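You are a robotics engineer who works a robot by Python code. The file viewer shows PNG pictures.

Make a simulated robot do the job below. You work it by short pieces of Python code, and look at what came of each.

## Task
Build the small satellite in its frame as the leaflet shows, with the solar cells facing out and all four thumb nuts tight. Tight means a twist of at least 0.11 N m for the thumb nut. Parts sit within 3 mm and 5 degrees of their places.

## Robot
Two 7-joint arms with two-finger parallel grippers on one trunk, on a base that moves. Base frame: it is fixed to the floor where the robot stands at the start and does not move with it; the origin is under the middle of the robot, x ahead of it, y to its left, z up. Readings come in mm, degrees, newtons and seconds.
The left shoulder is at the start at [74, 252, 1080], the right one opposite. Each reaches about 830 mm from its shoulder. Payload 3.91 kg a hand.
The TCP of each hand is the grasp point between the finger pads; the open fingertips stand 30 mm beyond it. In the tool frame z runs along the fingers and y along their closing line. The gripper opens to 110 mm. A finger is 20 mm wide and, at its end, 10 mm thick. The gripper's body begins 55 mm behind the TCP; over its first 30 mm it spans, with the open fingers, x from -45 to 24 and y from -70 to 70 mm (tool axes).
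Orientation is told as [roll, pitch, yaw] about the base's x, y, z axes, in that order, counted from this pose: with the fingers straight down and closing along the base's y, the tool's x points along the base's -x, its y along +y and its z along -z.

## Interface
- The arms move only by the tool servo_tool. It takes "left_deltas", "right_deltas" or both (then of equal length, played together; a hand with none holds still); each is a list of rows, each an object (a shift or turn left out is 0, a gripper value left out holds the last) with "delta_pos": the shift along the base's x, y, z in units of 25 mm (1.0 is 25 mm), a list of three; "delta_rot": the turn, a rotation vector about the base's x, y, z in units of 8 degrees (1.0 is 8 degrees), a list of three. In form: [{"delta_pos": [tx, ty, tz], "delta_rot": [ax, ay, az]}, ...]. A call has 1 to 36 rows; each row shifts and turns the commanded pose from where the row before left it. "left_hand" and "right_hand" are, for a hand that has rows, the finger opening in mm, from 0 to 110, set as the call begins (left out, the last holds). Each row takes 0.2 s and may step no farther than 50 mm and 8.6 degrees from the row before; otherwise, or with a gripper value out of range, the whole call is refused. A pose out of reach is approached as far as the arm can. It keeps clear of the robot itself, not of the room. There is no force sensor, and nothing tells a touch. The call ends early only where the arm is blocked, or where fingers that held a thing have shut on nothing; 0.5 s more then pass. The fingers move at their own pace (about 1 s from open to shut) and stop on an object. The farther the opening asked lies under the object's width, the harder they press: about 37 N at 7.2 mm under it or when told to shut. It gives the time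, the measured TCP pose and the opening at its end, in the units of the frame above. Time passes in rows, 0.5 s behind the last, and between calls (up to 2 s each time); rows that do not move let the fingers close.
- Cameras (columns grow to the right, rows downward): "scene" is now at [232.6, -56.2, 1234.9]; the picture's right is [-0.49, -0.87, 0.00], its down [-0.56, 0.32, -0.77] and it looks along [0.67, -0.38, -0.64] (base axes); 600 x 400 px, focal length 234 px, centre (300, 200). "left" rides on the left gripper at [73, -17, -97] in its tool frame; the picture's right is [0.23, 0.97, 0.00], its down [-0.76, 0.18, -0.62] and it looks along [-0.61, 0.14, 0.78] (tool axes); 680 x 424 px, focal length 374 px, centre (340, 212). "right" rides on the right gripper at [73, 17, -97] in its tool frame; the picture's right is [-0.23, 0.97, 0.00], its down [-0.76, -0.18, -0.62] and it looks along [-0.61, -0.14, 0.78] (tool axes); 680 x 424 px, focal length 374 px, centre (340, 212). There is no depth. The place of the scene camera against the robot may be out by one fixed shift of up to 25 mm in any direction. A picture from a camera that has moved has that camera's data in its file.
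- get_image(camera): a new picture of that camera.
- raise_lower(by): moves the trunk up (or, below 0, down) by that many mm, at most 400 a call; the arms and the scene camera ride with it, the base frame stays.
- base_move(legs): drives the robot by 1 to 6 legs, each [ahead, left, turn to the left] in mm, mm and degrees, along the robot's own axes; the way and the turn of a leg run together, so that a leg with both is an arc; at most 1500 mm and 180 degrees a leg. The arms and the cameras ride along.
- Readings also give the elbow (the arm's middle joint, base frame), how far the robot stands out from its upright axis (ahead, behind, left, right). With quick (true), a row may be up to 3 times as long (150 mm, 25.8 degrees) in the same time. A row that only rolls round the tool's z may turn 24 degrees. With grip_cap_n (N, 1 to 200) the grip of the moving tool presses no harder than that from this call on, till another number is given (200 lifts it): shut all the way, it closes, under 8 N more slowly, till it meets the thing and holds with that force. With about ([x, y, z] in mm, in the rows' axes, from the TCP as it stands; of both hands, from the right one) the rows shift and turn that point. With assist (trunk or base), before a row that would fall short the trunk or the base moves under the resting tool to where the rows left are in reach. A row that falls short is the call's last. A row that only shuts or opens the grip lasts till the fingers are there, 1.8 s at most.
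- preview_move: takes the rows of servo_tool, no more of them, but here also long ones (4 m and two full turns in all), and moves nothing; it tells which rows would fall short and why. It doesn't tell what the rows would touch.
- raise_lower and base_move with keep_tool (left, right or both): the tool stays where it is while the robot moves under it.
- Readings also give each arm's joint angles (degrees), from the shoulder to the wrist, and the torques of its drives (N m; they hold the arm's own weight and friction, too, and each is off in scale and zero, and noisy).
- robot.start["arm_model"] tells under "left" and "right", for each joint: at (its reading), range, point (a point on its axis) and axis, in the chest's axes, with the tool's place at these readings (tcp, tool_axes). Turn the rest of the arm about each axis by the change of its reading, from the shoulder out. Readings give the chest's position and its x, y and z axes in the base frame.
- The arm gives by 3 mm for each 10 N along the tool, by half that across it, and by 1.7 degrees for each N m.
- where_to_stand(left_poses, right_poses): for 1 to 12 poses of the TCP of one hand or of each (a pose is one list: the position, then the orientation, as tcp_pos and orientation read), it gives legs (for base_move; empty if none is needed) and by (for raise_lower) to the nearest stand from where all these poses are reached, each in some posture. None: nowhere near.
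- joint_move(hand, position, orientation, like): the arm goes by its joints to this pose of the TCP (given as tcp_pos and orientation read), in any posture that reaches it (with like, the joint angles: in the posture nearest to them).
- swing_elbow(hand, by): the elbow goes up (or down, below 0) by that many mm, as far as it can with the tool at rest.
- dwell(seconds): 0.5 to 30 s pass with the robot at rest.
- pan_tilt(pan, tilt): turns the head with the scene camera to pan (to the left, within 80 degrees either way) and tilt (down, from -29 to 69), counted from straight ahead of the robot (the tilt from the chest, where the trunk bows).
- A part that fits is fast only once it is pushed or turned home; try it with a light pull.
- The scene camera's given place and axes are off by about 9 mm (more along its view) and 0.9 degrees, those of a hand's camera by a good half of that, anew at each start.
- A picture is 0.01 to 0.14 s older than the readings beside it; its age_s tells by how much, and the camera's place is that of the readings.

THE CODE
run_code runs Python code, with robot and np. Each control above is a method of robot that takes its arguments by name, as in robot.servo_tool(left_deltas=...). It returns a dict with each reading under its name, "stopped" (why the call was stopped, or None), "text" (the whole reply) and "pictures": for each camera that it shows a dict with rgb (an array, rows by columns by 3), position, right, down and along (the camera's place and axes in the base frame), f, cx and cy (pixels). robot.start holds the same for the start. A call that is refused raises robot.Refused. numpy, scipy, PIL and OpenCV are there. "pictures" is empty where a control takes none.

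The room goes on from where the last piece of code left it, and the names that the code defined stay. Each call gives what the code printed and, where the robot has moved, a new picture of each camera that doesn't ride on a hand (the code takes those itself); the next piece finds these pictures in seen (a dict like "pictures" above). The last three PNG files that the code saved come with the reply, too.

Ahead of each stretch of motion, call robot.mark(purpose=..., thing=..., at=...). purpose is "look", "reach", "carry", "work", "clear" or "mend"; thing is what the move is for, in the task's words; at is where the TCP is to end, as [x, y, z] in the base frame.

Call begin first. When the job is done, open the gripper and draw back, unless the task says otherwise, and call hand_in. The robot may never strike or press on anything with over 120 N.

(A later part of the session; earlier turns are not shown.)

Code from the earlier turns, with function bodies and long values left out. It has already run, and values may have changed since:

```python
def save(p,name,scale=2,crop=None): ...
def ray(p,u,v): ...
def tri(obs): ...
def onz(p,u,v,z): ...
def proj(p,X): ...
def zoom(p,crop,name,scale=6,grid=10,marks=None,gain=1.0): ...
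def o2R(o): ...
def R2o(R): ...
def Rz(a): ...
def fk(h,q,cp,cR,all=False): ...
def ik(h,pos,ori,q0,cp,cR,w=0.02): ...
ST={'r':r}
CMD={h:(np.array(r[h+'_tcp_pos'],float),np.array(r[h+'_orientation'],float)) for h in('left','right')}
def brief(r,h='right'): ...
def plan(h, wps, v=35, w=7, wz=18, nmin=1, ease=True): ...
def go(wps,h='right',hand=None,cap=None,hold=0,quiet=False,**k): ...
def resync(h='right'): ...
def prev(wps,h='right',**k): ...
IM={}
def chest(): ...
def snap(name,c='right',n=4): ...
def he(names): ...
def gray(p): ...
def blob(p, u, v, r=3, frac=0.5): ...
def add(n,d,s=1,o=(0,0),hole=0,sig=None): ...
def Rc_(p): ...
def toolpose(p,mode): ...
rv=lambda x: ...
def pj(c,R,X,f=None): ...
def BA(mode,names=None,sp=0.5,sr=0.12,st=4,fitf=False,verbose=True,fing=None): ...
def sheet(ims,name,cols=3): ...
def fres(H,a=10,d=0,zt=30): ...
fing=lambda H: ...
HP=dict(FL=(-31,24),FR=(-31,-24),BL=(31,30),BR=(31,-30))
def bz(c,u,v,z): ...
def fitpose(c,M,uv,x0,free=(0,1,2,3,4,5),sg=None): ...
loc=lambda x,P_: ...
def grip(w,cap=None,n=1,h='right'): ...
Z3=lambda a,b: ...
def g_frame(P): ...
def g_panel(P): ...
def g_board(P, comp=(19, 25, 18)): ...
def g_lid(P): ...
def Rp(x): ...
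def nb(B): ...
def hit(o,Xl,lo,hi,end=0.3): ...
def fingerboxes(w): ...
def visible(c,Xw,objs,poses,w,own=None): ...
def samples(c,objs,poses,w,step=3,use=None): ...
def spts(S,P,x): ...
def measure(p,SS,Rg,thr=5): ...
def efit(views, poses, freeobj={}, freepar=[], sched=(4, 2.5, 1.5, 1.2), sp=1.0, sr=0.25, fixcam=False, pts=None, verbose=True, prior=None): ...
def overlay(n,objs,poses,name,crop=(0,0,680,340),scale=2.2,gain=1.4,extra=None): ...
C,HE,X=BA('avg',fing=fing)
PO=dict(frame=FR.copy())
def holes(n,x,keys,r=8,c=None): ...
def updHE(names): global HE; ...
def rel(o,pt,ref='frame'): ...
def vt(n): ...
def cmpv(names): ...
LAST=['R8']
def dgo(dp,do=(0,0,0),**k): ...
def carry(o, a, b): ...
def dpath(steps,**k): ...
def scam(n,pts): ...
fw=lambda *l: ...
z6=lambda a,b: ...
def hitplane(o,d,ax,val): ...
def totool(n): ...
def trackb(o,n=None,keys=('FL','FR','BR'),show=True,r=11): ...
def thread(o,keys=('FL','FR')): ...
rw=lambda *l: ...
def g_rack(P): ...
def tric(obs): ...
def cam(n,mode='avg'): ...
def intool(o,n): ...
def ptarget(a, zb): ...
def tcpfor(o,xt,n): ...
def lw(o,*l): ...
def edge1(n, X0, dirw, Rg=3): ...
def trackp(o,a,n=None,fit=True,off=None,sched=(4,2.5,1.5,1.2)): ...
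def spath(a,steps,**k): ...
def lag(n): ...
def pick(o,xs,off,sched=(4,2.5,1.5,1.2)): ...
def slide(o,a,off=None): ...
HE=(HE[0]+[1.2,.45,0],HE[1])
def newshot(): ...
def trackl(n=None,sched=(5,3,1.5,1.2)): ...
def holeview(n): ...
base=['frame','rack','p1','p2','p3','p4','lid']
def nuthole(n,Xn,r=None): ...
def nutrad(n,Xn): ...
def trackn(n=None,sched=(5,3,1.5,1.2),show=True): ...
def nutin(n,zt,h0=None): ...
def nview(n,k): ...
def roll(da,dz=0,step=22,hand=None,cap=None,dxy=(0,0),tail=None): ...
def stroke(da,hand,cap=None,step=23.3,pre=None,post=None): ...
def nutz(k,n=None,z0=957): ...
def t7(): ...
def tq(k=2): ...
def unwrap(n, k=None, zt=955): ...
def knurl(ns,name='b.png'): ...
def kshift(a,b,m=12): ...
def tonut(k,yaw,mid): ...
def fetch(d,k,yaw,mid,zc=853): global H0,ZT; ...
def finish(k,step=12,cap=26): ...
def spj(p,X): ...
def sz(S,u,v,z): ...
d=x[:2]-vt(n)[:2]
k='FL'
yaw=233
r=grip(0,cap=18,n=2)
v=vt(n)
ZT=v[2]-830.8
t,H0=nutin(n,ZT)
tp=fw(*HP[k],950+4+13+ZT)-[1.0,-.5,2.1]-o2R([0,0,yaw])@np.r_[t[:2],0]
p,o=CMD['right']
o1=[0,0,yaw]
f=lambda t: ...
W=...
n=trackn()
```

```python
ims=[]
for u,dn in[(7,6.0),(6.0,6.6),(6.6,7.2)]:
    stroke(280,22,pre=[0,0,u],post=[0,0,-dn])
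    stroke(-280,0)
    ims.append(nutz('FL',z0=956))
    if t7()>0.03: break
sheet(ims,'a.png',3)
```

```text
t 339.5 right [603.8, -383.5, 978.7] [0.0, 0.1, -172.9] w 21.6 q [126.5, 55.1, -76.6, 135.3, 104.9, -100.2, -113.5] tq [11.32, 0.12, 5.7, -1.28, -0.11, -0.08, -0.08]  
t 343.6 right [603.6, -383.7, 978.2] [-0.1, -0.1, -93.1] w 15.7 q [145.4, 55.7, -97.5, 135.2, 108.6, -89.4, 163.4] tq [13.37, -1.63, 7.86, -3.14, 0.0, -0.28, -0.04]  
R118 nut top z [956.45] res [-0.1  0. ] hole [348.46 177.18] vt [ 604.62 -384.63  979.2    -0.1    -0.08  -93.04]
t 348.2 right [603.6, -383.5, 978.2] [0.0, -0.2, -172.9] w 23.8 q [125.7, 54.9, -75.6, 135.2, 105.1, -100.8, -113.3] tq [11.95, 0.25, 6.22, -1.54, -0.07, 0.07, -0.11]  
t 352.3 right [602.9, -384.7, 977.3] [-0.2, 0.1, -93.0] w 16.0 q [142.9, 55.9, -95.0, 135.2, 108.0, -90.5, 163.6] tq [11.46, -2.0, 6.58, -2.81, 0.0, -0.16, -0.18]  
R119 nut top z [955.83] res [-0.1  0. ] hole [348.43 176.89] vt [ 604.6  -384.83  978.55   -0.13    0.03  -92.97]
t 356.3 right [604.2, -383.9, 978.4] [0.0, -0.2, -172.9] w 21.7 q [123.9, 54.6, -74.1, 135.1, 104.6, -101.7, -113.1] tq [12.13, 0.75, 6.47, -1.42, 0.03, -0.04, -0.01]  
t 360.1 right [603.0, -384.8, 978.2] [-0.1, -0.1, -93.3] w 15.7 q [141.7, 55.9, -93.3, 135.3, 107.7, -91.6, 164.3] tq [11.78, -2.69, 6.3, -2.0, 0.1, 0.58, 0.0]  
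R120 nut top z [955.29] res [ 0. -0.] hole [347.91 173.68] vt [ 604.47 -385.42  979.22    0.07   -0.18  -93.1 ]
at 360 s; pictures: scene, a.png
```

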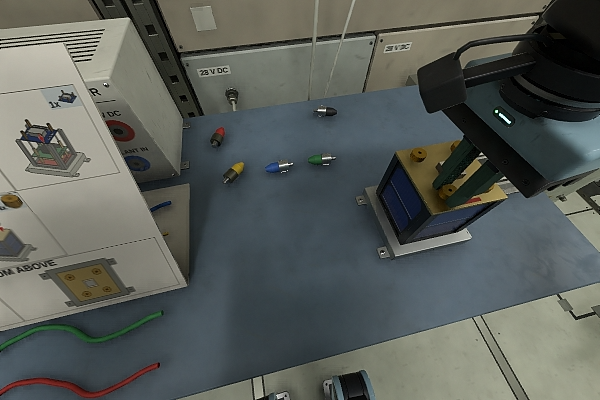

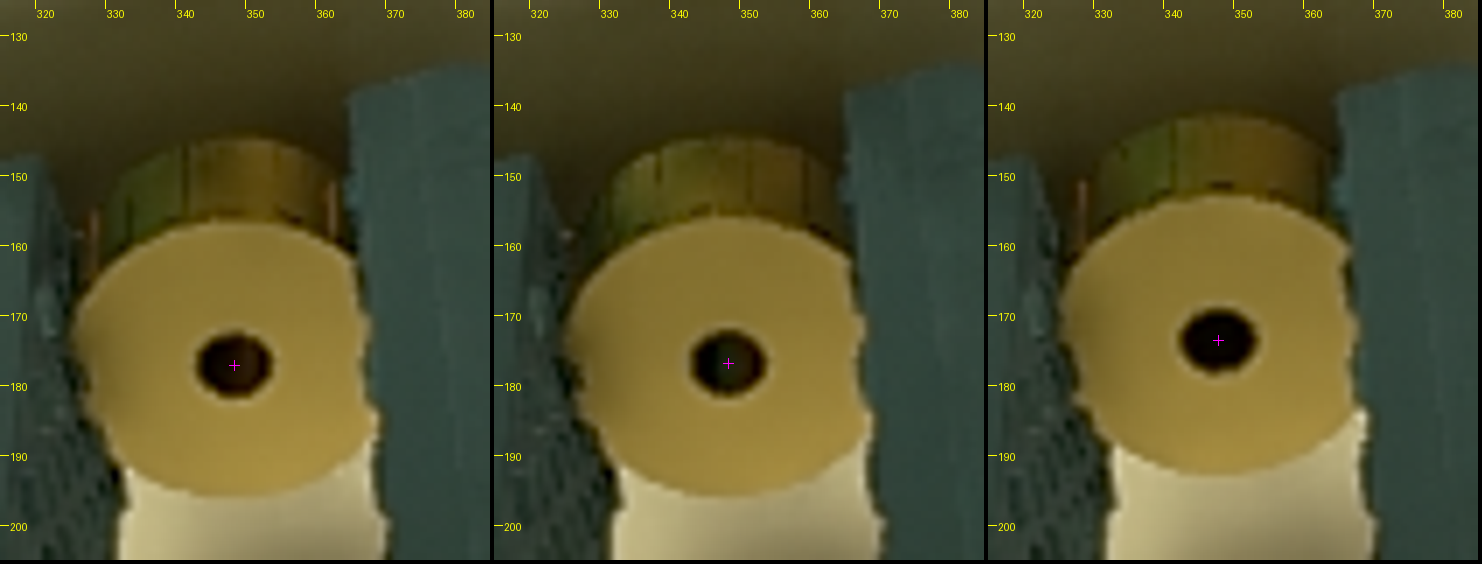

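```python
stroke(282,22,pre=[0,0,7.2],post=[0,0,-9.2])
stroke(-150,0)
print(t7())
while ST['r']['right_joint angles'][6]+20<169.5 and t7()+.085<0.15 and ST['r']['right_width']<16.5:
    stroke(-20,None,cap=34,step=10)
nutz('FL',z0=955).save('a.png')
```

```text
t 364.6 right [603.1, -383.2, 976.8] [-0.1, -0.2, -170.9] w 21.4 q [122.2, 54.4, -71.9, 135.3, 104.2, -102.9, -114.8] tq [11.7, 0.82, 5.73, -1.49, -0.12, 0.02, -0.11]  
t 367.1 right [602.7, -383.5, 976.4] [0.0, -0.1, 39.0] w 16.7 q [130.5, 55.8, -81.7, 135.6, 105.2, -97.3, 33.9] tq [12.1, -0.86, 6.43, -1.8, 0.11, -0.13, -0.06]  
-0.06
R121 nut top z [955.24] res [-1.5  0. ] hole [348.58 178.37] vt [ 604.97 -384.06  976.31   -0.12    0.03   38.95]
at 367 s; pictures: scene, a.png
```

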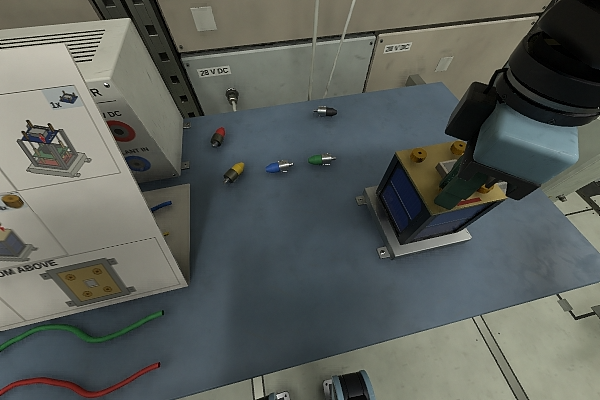

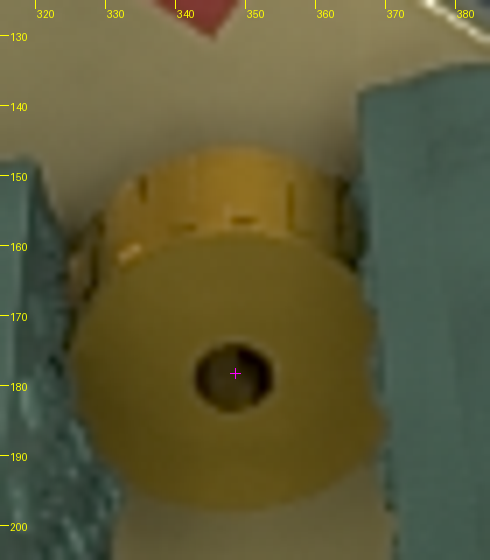

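```python
ims=[]
while ST['r']['right_joint angles'][6]+12<169.5:
    stroke(-12,None,cap=34 if not ims else None,step=6)
    n=newshot();ims.append(zoom(IM[n],(320,135,380,175),None,7,gain=1.4))
    if t7()+.085>=0.17 and tq(1)>=0.19: break
sheet(ims,'a.png',3)
```

```text
t 367.8 right [602.7, -383.4, 976.4] [-0.1, -0.2, 26.9] w 16.1 q [130.8, 55.8, -82.0, 135.6, 105.2, -97.1, 45.9] tq [11.82, -0.91, 5.99, -1.58, 0.02, -0.03, -0.05]  
t 368.5 right [602.7, -383.4, 976.4] [0.0, -0.1, 14.8] w 16.1 q [132.3, 55.9, -83.7, 135.6, 105.5, -96.3, 57.8] tq [12.33, -0.65, 6.45, -2.46, 0.0, -0.03, -0.05]  
t 369.2 right [602.7, -383.4, 976.4] [0.0, -0.2, 2.8] w 16.1 q [132.6, 55.9, -84.0, 135.6, 105.5, -96.1, 69.8] tq [11.98, -0.97, 6.11, -2.02, 0.0, -0.11, -0.07]  
t 369.9 right [602.7, -383.3, 976.3] [0.1, -0.1, -9.4] w 16.1 q [134.2, 56.0, -85.7, 135.6, 105.8, -95.2, 81.6] tq [11.33, -0.58, 5.91, -1.87, 0.12, 0.08, -0.03]  
t 370.6 right [602.7, -383.3, 976.3] [0.0, -0.1, -21.3] w 16.1 q [134.5, 56.0, -86.1, 135.6, 105.9, -95.1, 93.6] tq [11.7, -1.22, 5.87, -1.83, -0.02, 0.02, -0.06]  
t 371.2 right [602.7, -383.3, 976.3] [0.0, -0.1, -32.8] w 16.1 q [134.8, 55.8, -86.4, 135.5, 105.9, -94.9, 105.2] tq [12.42, -1.6, 6.25, -2.0, 0.02, 0.65, -0.09]  
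t 372.0 right [602.8, -383.3, 976.3] [-0.3, -0.1, -44.9] w 16.1 q [137.1, 55.9, -88.6, 135.5, 106.6, -93.9, 117.0] tq [12.6, -2.12, 7.34, -2.17, -0.2, 0.4, -0.07]  
t 372.7 right [603.0, -384.6, 976.9] [0.0, -0.1, -57.2] w 16.1 q [137.4, 56.0, -89.0, 135.5, 106.6, -93.7, 129.0] tq [11.83, -1.49, 5.74, -2.34, 0.07, -0.02, -0.01]  
t 373.4 right [603.0, -384.5, 976.9] [0.0, 0.0, -69.0] w 16.1 q [137.7, 55.9, -89.4, 135.5, 106.7, -93.5, 140.9] tq [11.51, -1.77, 6.11, -1.91, 0.06, -0.04, 0.01]  
t 374.5 right [603.0, -384.5, 976.9] [0.0, -0.1, -81.1] w 16.1 q [138.1, 55.9, -89.8, 135.5, 106.7, -93.3, 152.9] tq [12.27, -1.2, 6.99, -2.51, 0.0, -0.09, -0.14]  
t 375.3 right [603.0, -384.5, 976.9] [0.0, -0.1, -93.0] w 16.1 q [139.4, 56.0, -91.4, 135.5, 106.8, -92.4, 164.5] tq [12.93, -1.88, 6.73, -2.15, -0.18, -0.09, 0.04]
at 375 s; pictures: scene, a.png
```

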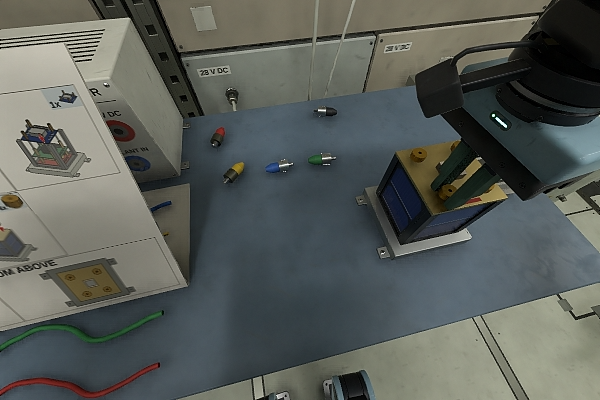

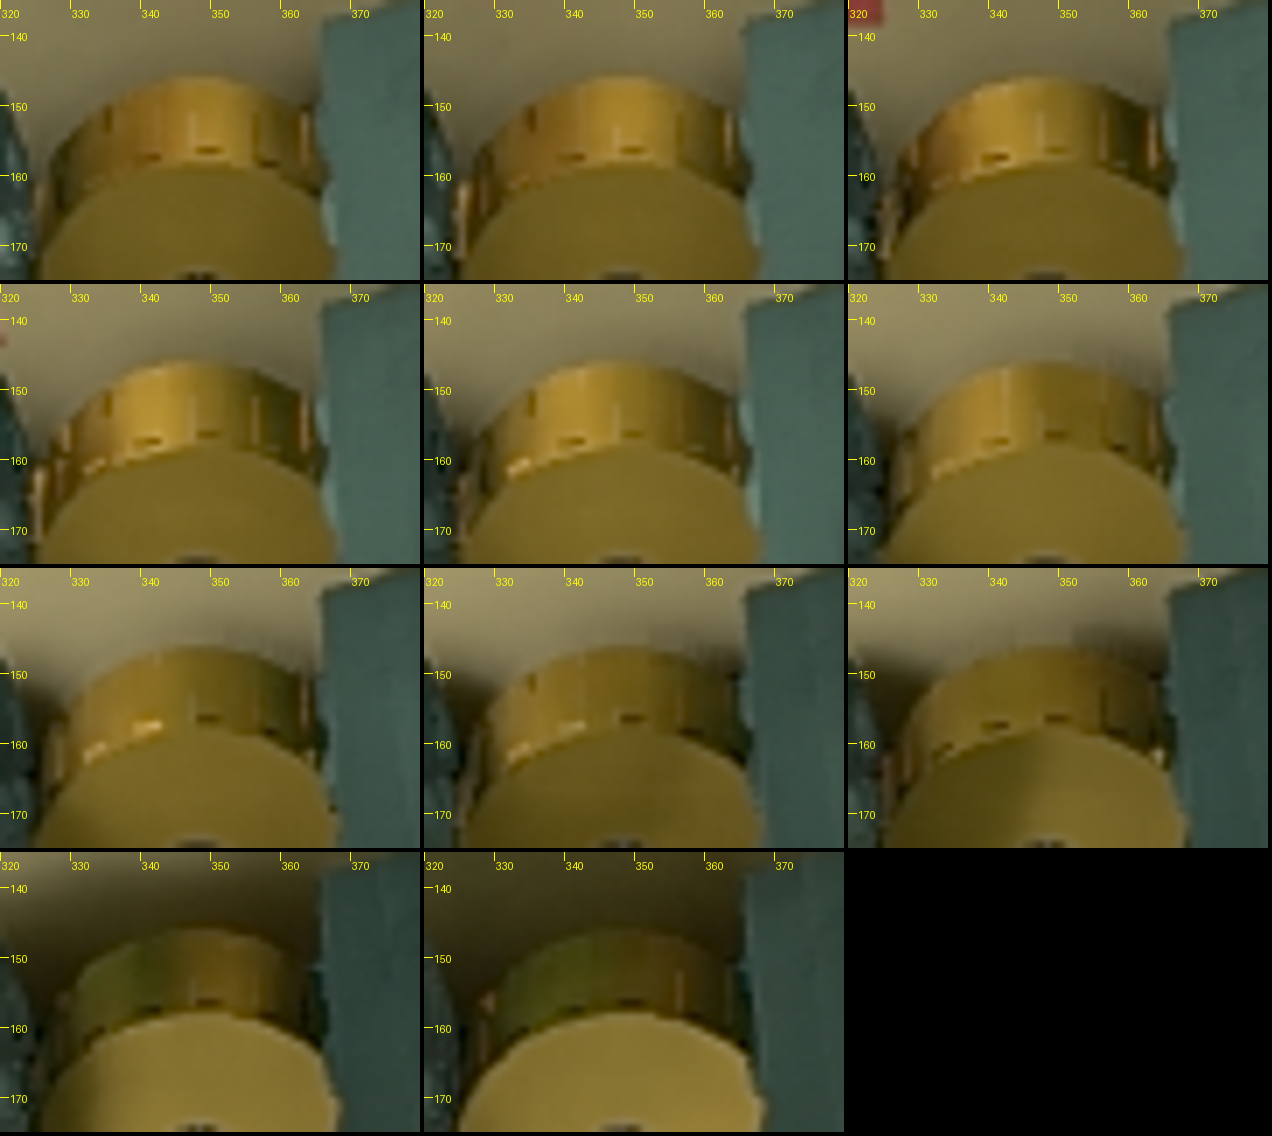

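```python
stroke(100,21.5)
ims=[]
stroke(-12,0,step=6)
while True:
    n=newshot();ims.append(zoom(IM[n],(320,135,380,175),None,7,gain=1.4))
    if t7()+.085>=0.17 and tq(1)>=0.19: break
    if ST['r']['right_joint angles'][6]+10>169.5 or len(ims)>=7: break
    stroke(-10,None,step=5)
sheet(ims,'a.png',3)
```

```text
t 377.6 right [604.2, -384.2, 975.5] [0.0, -0.1, 6.9] w 21.1 q [133.2, 55.8, -84.4, 135.4, 105.8, -95.9, 65.6] tq [11.13, -0.54, 6.03, -1.2, -0.12, 0.04, -0.01]  
t 378.8 right [604.2, -384.3, 975.4] [-0.1, -0.1, -4.7] w 16.3 q [133.5, 55.9, -84.8, 135.4, 105.8, -95.8, 77.2] tq [12.34, -0.96, 5.92, -1.82, -0.09, 0.05, 0.01]  
t 379.5 right [604.2, -384.4, 975.4] [-0.1, -0.1, -15.1] w 16.3 q [133.8, 55.8, -85.1, 135.5, 105.9, -95.7, 87.6] tq [11.41, -1.69, 6.21, -1.9, 0.44, 0.48, 0.05]  
t 380.2 right [604.0, -384.3, 975.4] [-0.1, 0.0, -24.8] w 16.3 q [135.8, 55.8, -87.1, 135.3, 106.4, -94.7, 96.9] tq [10.89, -1.99, 6.33, -1.37, 0.48, 0.57, 0.05]  
t 381.0 right [604.0, -384.4, 975.3] [-0.2, 0.1, -35.1] w 15.9 q [136.0, 55.9, -87.5, 135.2, 106.6, -94.5, 107.0] tq [11.04, -1.57, 6.5, -1.55, 0.01, 0.57, -0.1]  
t 381.8 right [602.4, -384.1, 977.4] [-0.2, -0.1, -44.7] w 15.4 q [136.4, 55.9, -87.8, 135.5, 106.4, -94.3, 116.8] tq [10.99, -1.4, 6.19, -2.33, 0.05, 0.1, 0.05]  
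t 382.6 right [602.4, -383.9, 977.4] [-0.3, -0.2, -54.6] w 15.4 q [136.6, 55.7, -88.1, 135.4, 106.5, -94.3, 126.8] tq [12.45, -1.76, 6.18, -2.4, -0.06, 0.48, 0.15]  
t7 [0.15, -0.02] mean twist 0.15 w 15.4
t 383.8 right [602.3, -383.8, 977.4] [-0.1, -0.2, -64.7] w 15.5 q [136.9, 55.9, -88.4, 135.5, 106.6, -93.9, 136.8] tq [11.76, -1.53, 5.76, -2.24, 0.02, 0.07, 0.25]  
t7 [0.25, 0.03] mean twist 0.225 w 15.5
at 384 s; pictures: scene, a.png
```

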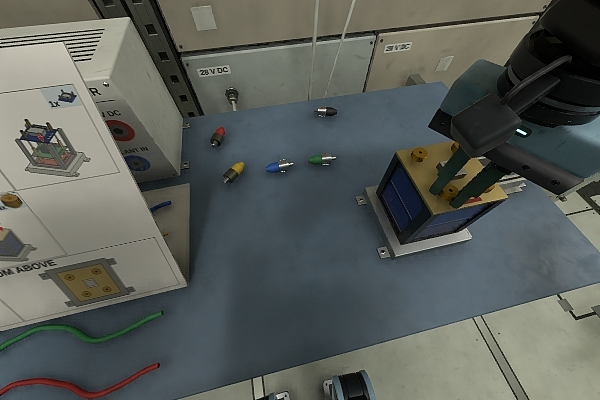

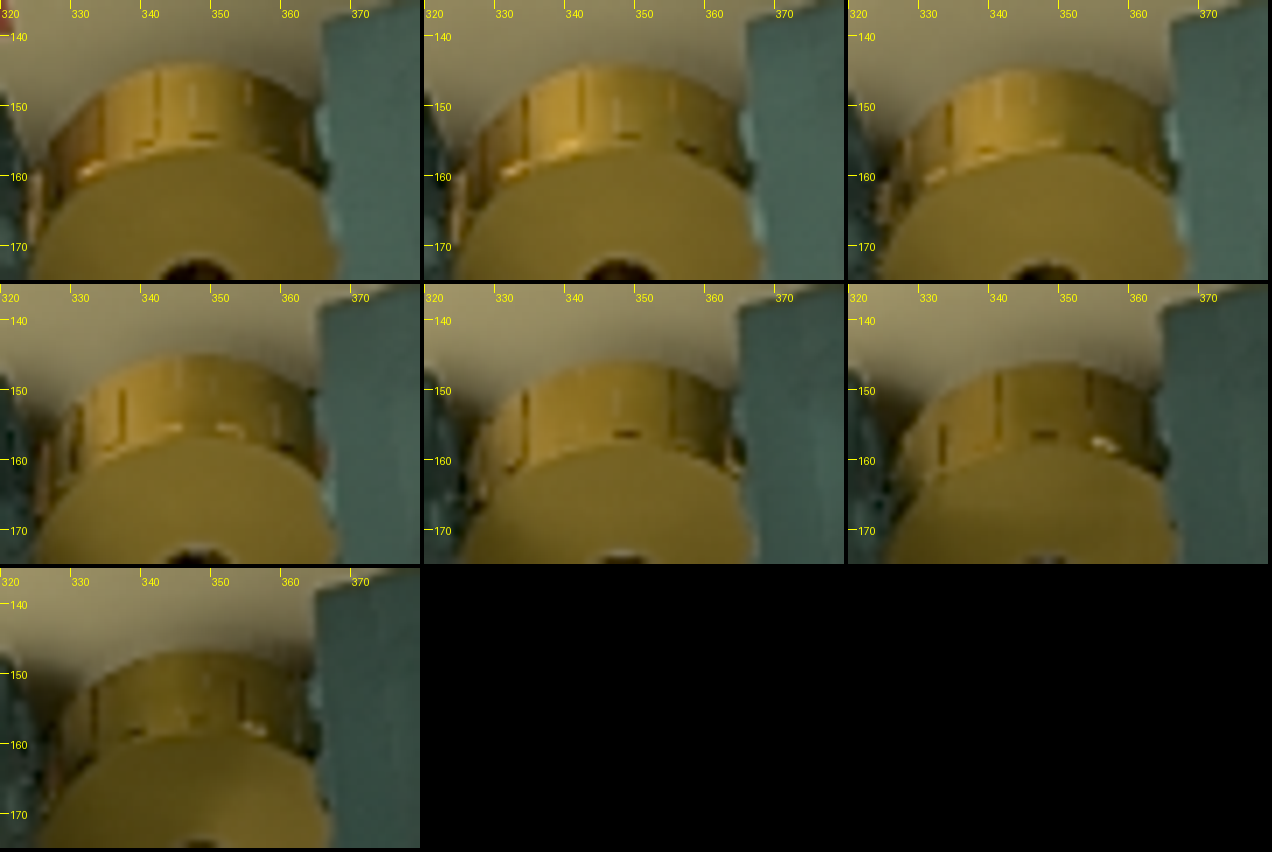

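```python
for k,v in IM.items():
    if k[0]=='R' and k[1:].isdigit() and int(k[1:])>=70:
        print(k,np.round(v['cmd'],1)[[0,1,2,5]],v['w'],v['q'][6])
```

```text
R70 [ 665.5 -386.5  976.9    5. ] 15.9 59.4
R71 [ 665.5 -386.5  976.9 -100. ] 15.9 163.7
R72 [ 665.5 -386.5  976.9  225. ] 23.9 -159.1
R73 [ 665.5 -386.5  976.9 -100. ] 15.6 163.5
R74 [ 665.5 -386.5  976.5  225. ] 23.8 -159.1
R75 [ 665.5 -386.5  976.5 -100. ] 16.0 163.7
R76 [ 665.5 -386.5  976.1  225. ] 23.7 -158.9
R77 [ 665.5 -386.5  976.1 -100. ] 15.8 163.4
R78 [ 665.5 -386.5  975.3  225. ] 23.8 -159.1
R79 [ 665.5 -386.5  975.3 -100. ] 16.9 163.5
R80 [ 665.5 -386.5  975.3 -100. ] 16.7 163.5
R81 [ 665.5 -386.5  975.3 -105. ] 16.4 168.6
R82 [ 665.5 -386.5  975.3  -67. ] 21.3 130.9
R83 [ 665.5 -386.5  975.3  -77. ] 15.6 140.5
R84 [ 871.9 -601.5  880.2   70. ] 33.6 -63.3
R85 [ 872.8 -601.6  853.    70. ] 15.6 -64.1
R86 [ 658.1 -445.7  990.3  220. ] 15.6 -164.2
R87 [ 658.  -446.1  979.3  220. ] 15.6 -164.1
R88 [ 658.  -446.1  978.4 -110. ] 15.6 164.0
R89 [ 658.  -446.1  978.1  220. ] 21.8 -164.3
R90 [ 658.  -446.1  978.1 -110. ] 16.4 163.9
R91 [ 658.  -446.1  977.5  220. ] 21.1 -164.3
R92 [ 658.  -446.1  977.5 -110. ] 16.8 164.3
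R93 [ 658.  -446.1  977.2  220. ] 21.4 -164.2
R94 [ 658.  -446.1  977.2 -110. ] 15.6 164.1
R95 [ 658.  -446.1  977.2   90. ] 21.7 -34.7
R96 [ 658.  -446.1  977.2  -20. ] 16.6 75.2
R97 [ 658.  -446.1  977.2  -68. ] 15.7 122.2
R98 [ 785.5 -621.4  880.2   80. ] 33.5 -65.2
R99 [ 785.5 -622.4  852.5   80. ] 15.6 -65.2
R100 [ 596.9 -431.8  988.1  225. ] 15.6 -161.4
R101 [ 597.8 -432.2  977.1  225. ] 15.6 -161.3
R102 [ 597.8 -432.2  976.4 -105. ] 15.7 165.8
R103 [ 597.8 -432.2  977.9  225. ] 21.6 -161.6
R104 [ 597.8 -432.2  977.9 -105. ] 16.7 166.1
R105 [ 597.8 -432.2  977.3  225. ] 21.5 -161.2
R106 [ 597.8 -432.2  977.3 -105. ] 17.0 166.7
R107 [ 597.8 -432.2  976.7  225. ] 22.1 -161.0
R108 [ 597.8 -432.2  976.7 -105. ] 15.7 166.6
R109 [ 597.8 -432.2  976.7   10. ] 15.8 52.5
R110 [ 597.8 -432.2  976.7  -74. ] 15.8 135.7
R111 [ 597.8 -432.2  976.7 -104. ] 16.8 165.7
R112 [ 597.8 -432.2  974.4   -3. ] 15.8 65.2
R113 [561.5 -34.  880.2 110. ] 33.6 1.7
R114 [561.2 -33.8 852.  110. ] 16.2 2.1
R115 [ 603.8 -383.9  988.7  233. ] 16.2 -158.8
R116 [ 604.6 -384.5  977.7  233. ] 16.2 -159.0
R117 [ 604.6 -384.5  977.   -93. ] 16.2 163.1
R118 [ 604.6 -384.5  978.   -93. ] 15.7 163.4
R119 [ 604.6 -384.5  977.4  -93. ] 16.0 163.6
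R120 [ 604.6 -384.5  976.8  -93. ] 15.7 164.3
R121 [ 604.6 -384.5  974.8   39. ] 16.7 33.9
R122 [ 604.6 -384.5  974.8   27. ] 16.1 45.9
R123 [ 604.6 -384.5  974.8   15. ] 16.1 57.8
R124 [ 604.6 -384.5  974.8    3. ] 16.1 69.8
R125 [ 604.6 -384.5  974.8   -9. ] 16.1 81.6
R126 [ 604.6 -384.5  974.8  -21. ] 16.1 93.6
R127 [ 604.6 -384.5  974.8  -33. ] 16.1 105.2
R128 [ 604.6 -384.5  974.8  -45. ] 16.1 117.0
R129 [ 604.6 -384.5  974.8  -57. ] 16.1 129.0
R130 [ 604.6 -384.5  974.8  -69. ] 16.1 140.9
R131 [ 604.6 -384.5  974.8  -81. ] 16.1 152.9
R132 [ 604.6 -384.5  974.8  -93. ] 16.1 164.5
R133 [ 604.6 -384.5  974.8   -5. ] 16.3 77.2
R134 [ 604.6 -384.5  974.8  -15. ] 16.3 87.6
R135 [ 604.6 -384.5  974.8  -25. ] 16.3 96.9
R136 [ 604.6 -384.5  974.8  -35. ] 15.9 107.0
R137 [ 604.6 -384.5  974.8  -45. ] 15.4 116.8
R138 [ 604.6 -384.5  974.8  -55. ] 15.4 126.8
R139 [ 604.6 -384.5  974.8  -65. ] 15.5 136.8
at 384 s; pictures: none, as the robot has not moved
```

```python
p,o=CMD['right'];g=np.array([666.3,-386.9,974.6]);og=[0,0,-72]
robot.mark(purpose='clear',thing='thumb nut',at=(p+[0,0,18]).tolist())
grip(22)
robot.mark(purpose='reach',thing='thumb nut',at=g.tolist())
go([(p+[0,0,16],o),((p+g)/2+[0,0,22],[0,0,-68.5]),(g+[0,0,15],og),(g,og)],v=9)
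a=nutz('BL',z0=955);overlay(LAST[0],base,PO,'a.png');a.save('b.png');print(fw(*HP['BL'],955))
```

```text
t 384.8 right [602.3, -383.7, 977.2] [0.0, 0.0, -65.0] w 22.3 q [137.9, 55.9, -89.8, 135.5, 106.6, -93.1, 136.8] tq [11.36, -1.07, 6.19, -2.23, 0.04, -0.11, 0.0]  
t 387.6 right [665.8, -385.5, 975.6] [-0.1, -0.1, -72.1] w 22.3 q [135.5, 50.7, -90.3, 122.9, 103.5, -94.2, 136.5] tq [13.05, -0.3, 6.87, -1.48, -0.08, 0.06, -0.1]  
R140 nut top z [954.77] res [ 0.3 -0. ] hole [348.07 179.65] vt [ 666.74 -386.53  976.78   -0.02   -0.13  -72.09]
[ 666.90037494 -387.19371094  955.        ]
at 388 s; pictures: scene, a.png, b.png
```

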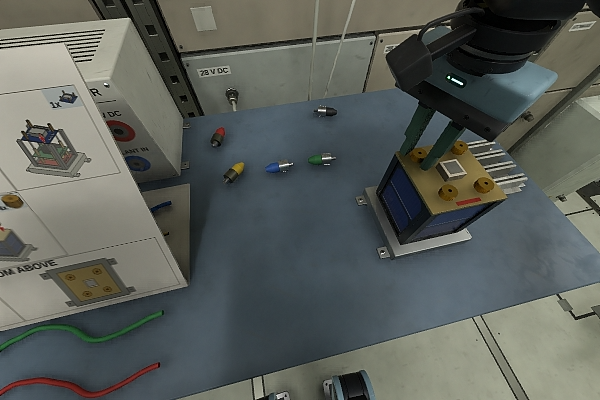

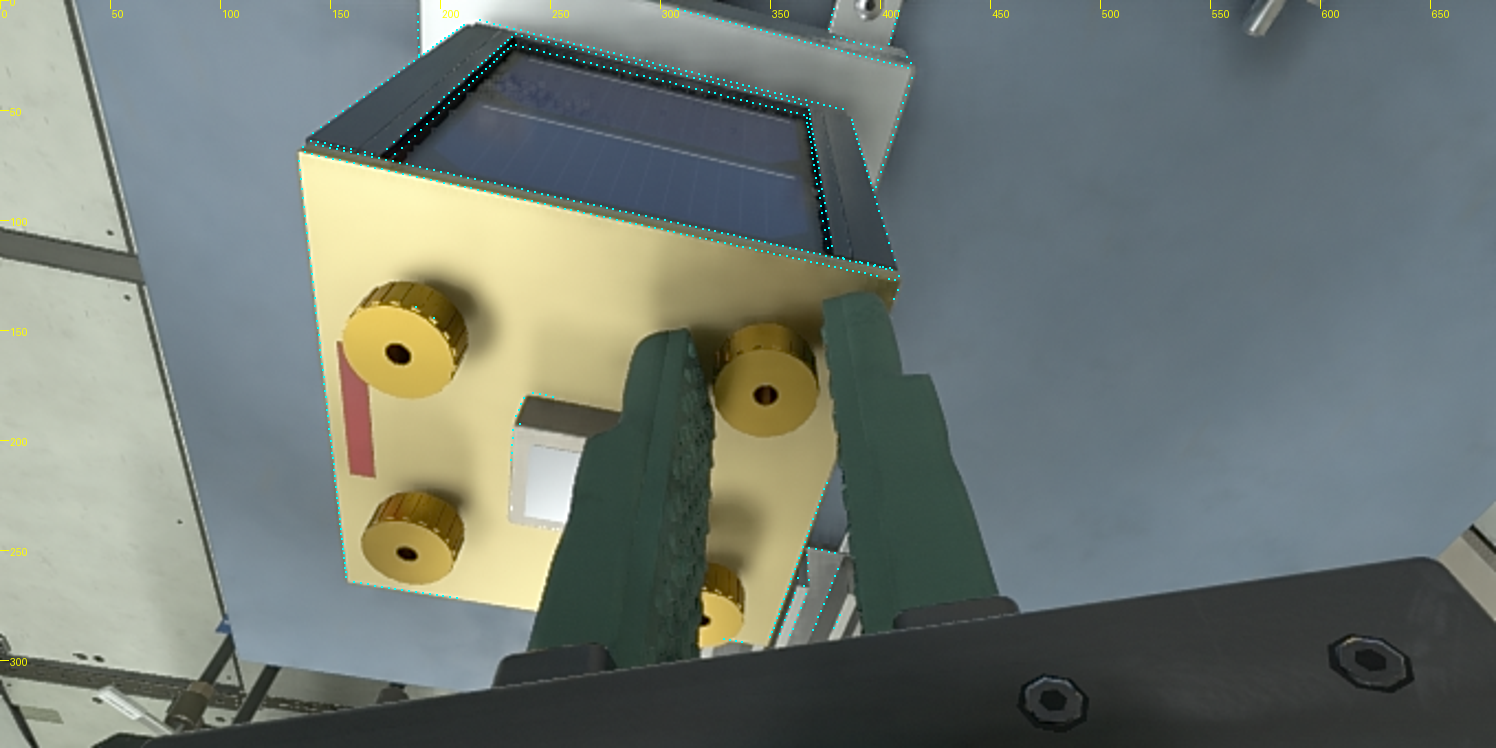

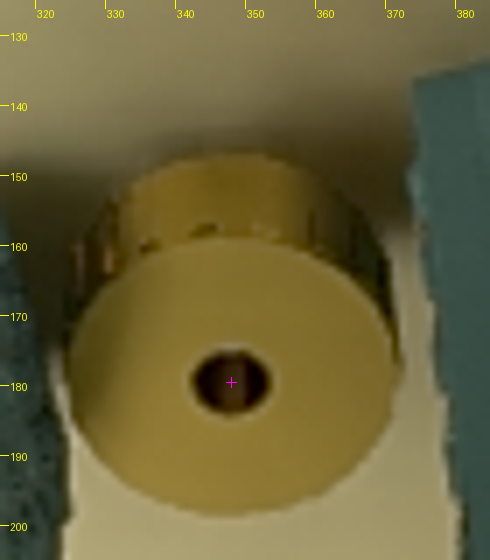

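```python
robot.mark(purpose='work',thing='thumb nut',at=CMD['right'][0].tolist())
ims=[]
stroke(-9,0,step=4.5)
while True:
    n=newshot();ims.append(zoom(IM[n],(320,135,380,175),None,7,gain=1.4));print('twist',round(t7()+.085,2))
    if t7()+.085>=0.22: break
    if ST['r']['right_joint angles'][6]+7>169.5: break
    stroke(-7,None,step=3.5)
sheet(ims,'a.png',3)
```

```text
t 388.8 right [665.6, -385.5, 975.5] [0.0, -0.1, -80.7] w 15.5 q [136.8, 50.7, -91.9, 122.9, 103.9, -93.3, 144.8] tq [12.35, -0.44, 6.32, -1.81, -0.04, 0.1, 0.25]  
twist 0.34
at 389 s; pictures: scene, a.png
```

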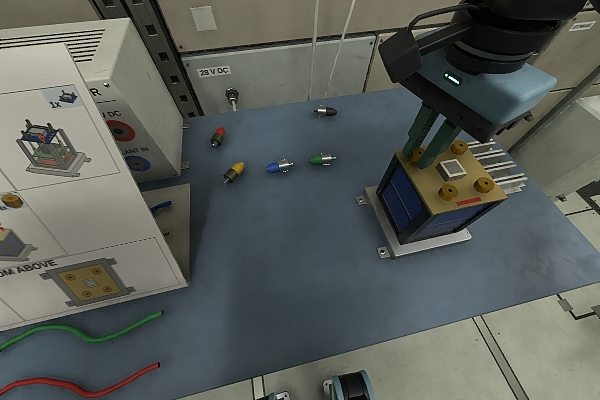

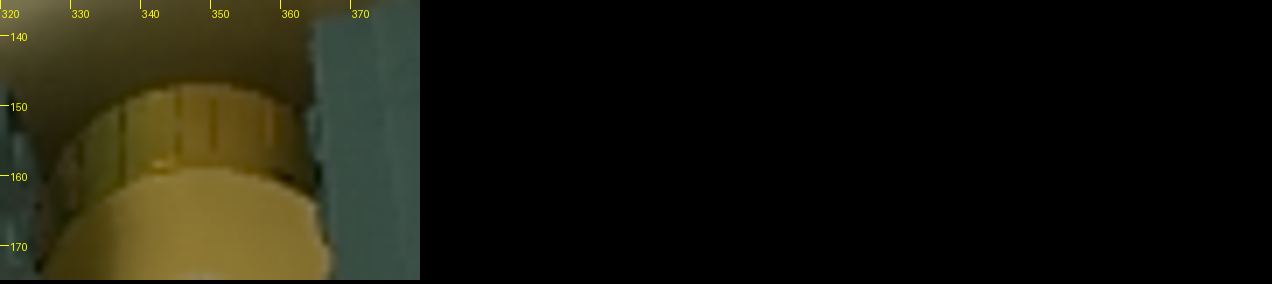

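```python
p,o=CMD['right'];e=np.array([625,-520,1075.])
W=[(p+[0,0,45],o),(e,[0,0,-50])]
assert 'every row' in prev(W,v=22)['text']
robot.mark(purpose='clear',thing='thumb nut',at=e.tolist())
grip(22)
go([(p+[0,0,16],o)],v=8)
go(W,v=22,hand=90)
n=newshot();save(IM[n],'a.png',2)
ps=[robot.get_image(camera='scene')['pictures']['scene'] for i in range(3)]
zoom(np.mean([q['rgb'] for q in ps],0),(345,120,545,275),'b.png',6,gain=1.4,grid=0)
```

```text
12 rows: every row is in reach
t 389.6 right [664.5, -385.8, 974.9] [-0.1, -0.1, -81.1] w 22.2 q [136.8, 50.7, -92.0, 123.0, 103.8, -93.2, 145.5] tq [13.93, -0.85, 7.06, -1.52, 0.0, -0.02, -0.06]  
t 390.3 right [667.0, -385.1, 990.5] [0.0, -0.1, -81.1] w 22.2 q [138.1, 50.3, -90.6, 122.1, 105.8, -94.8, 145.3] tq [13.25, -1.43, 6.8, -2.43, 0.04, -0.08, -0.09]  
t 393.0 right [624.9, -519.5, 1076.5] [0.0, -0.1, -49.7] w 90.0 q [142.8, 69.2, -80.1, 117.3, 111.8, -112.5, 94.6] tq [11.37, -3.05, 6.72, -1.82, 0.0, -0.12, 0.02]
at 393 s; pictures: scene, a.png, b.png
```

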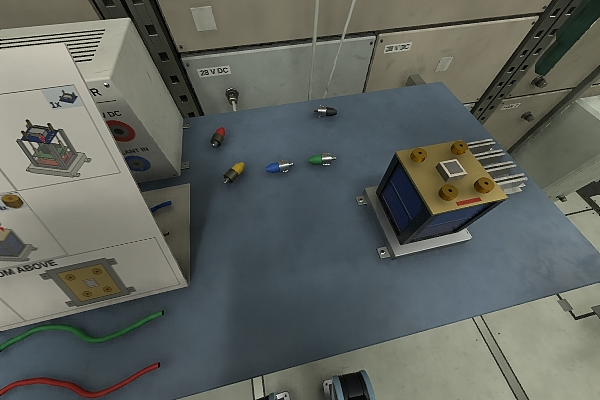

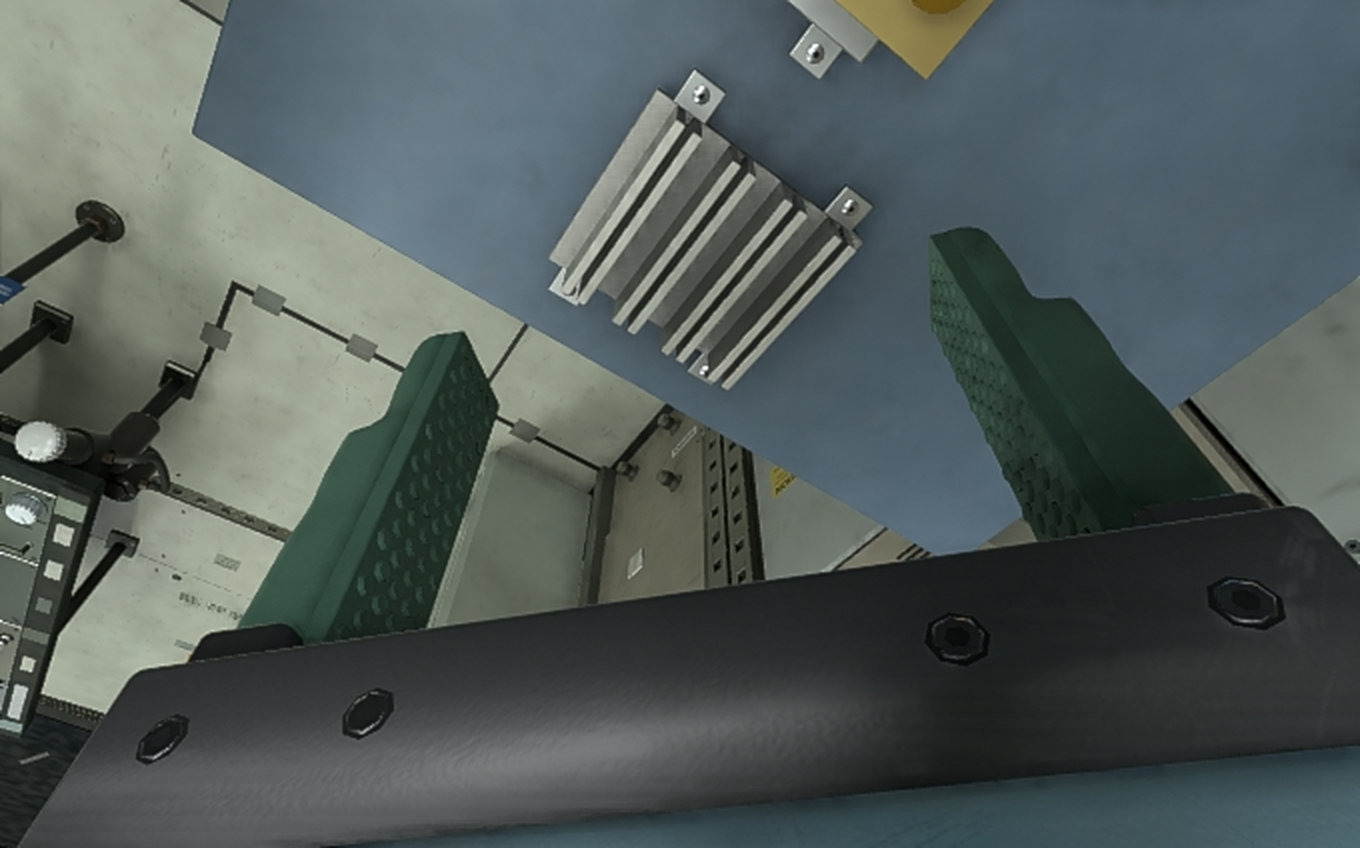

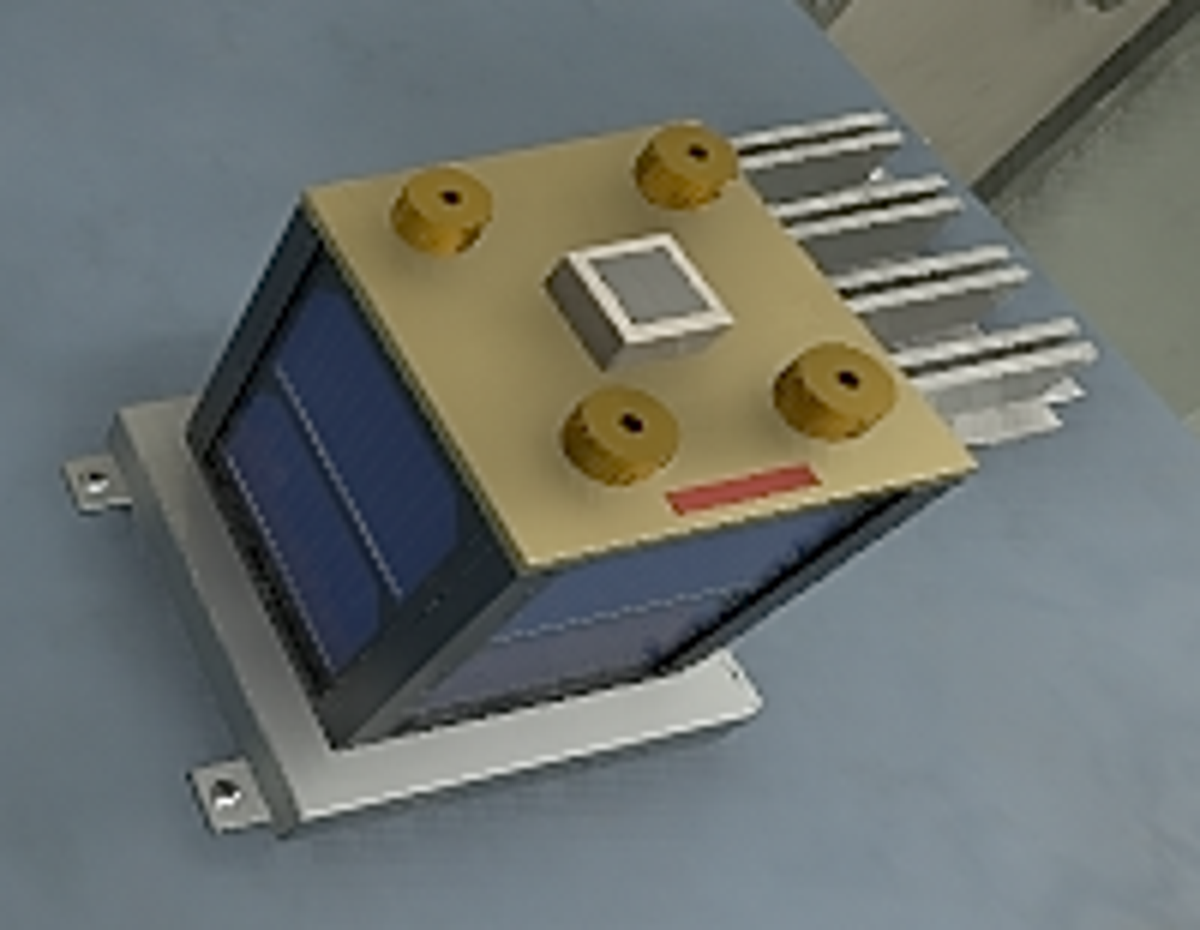

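Request:
hand_in()

```text
Handed in.
```

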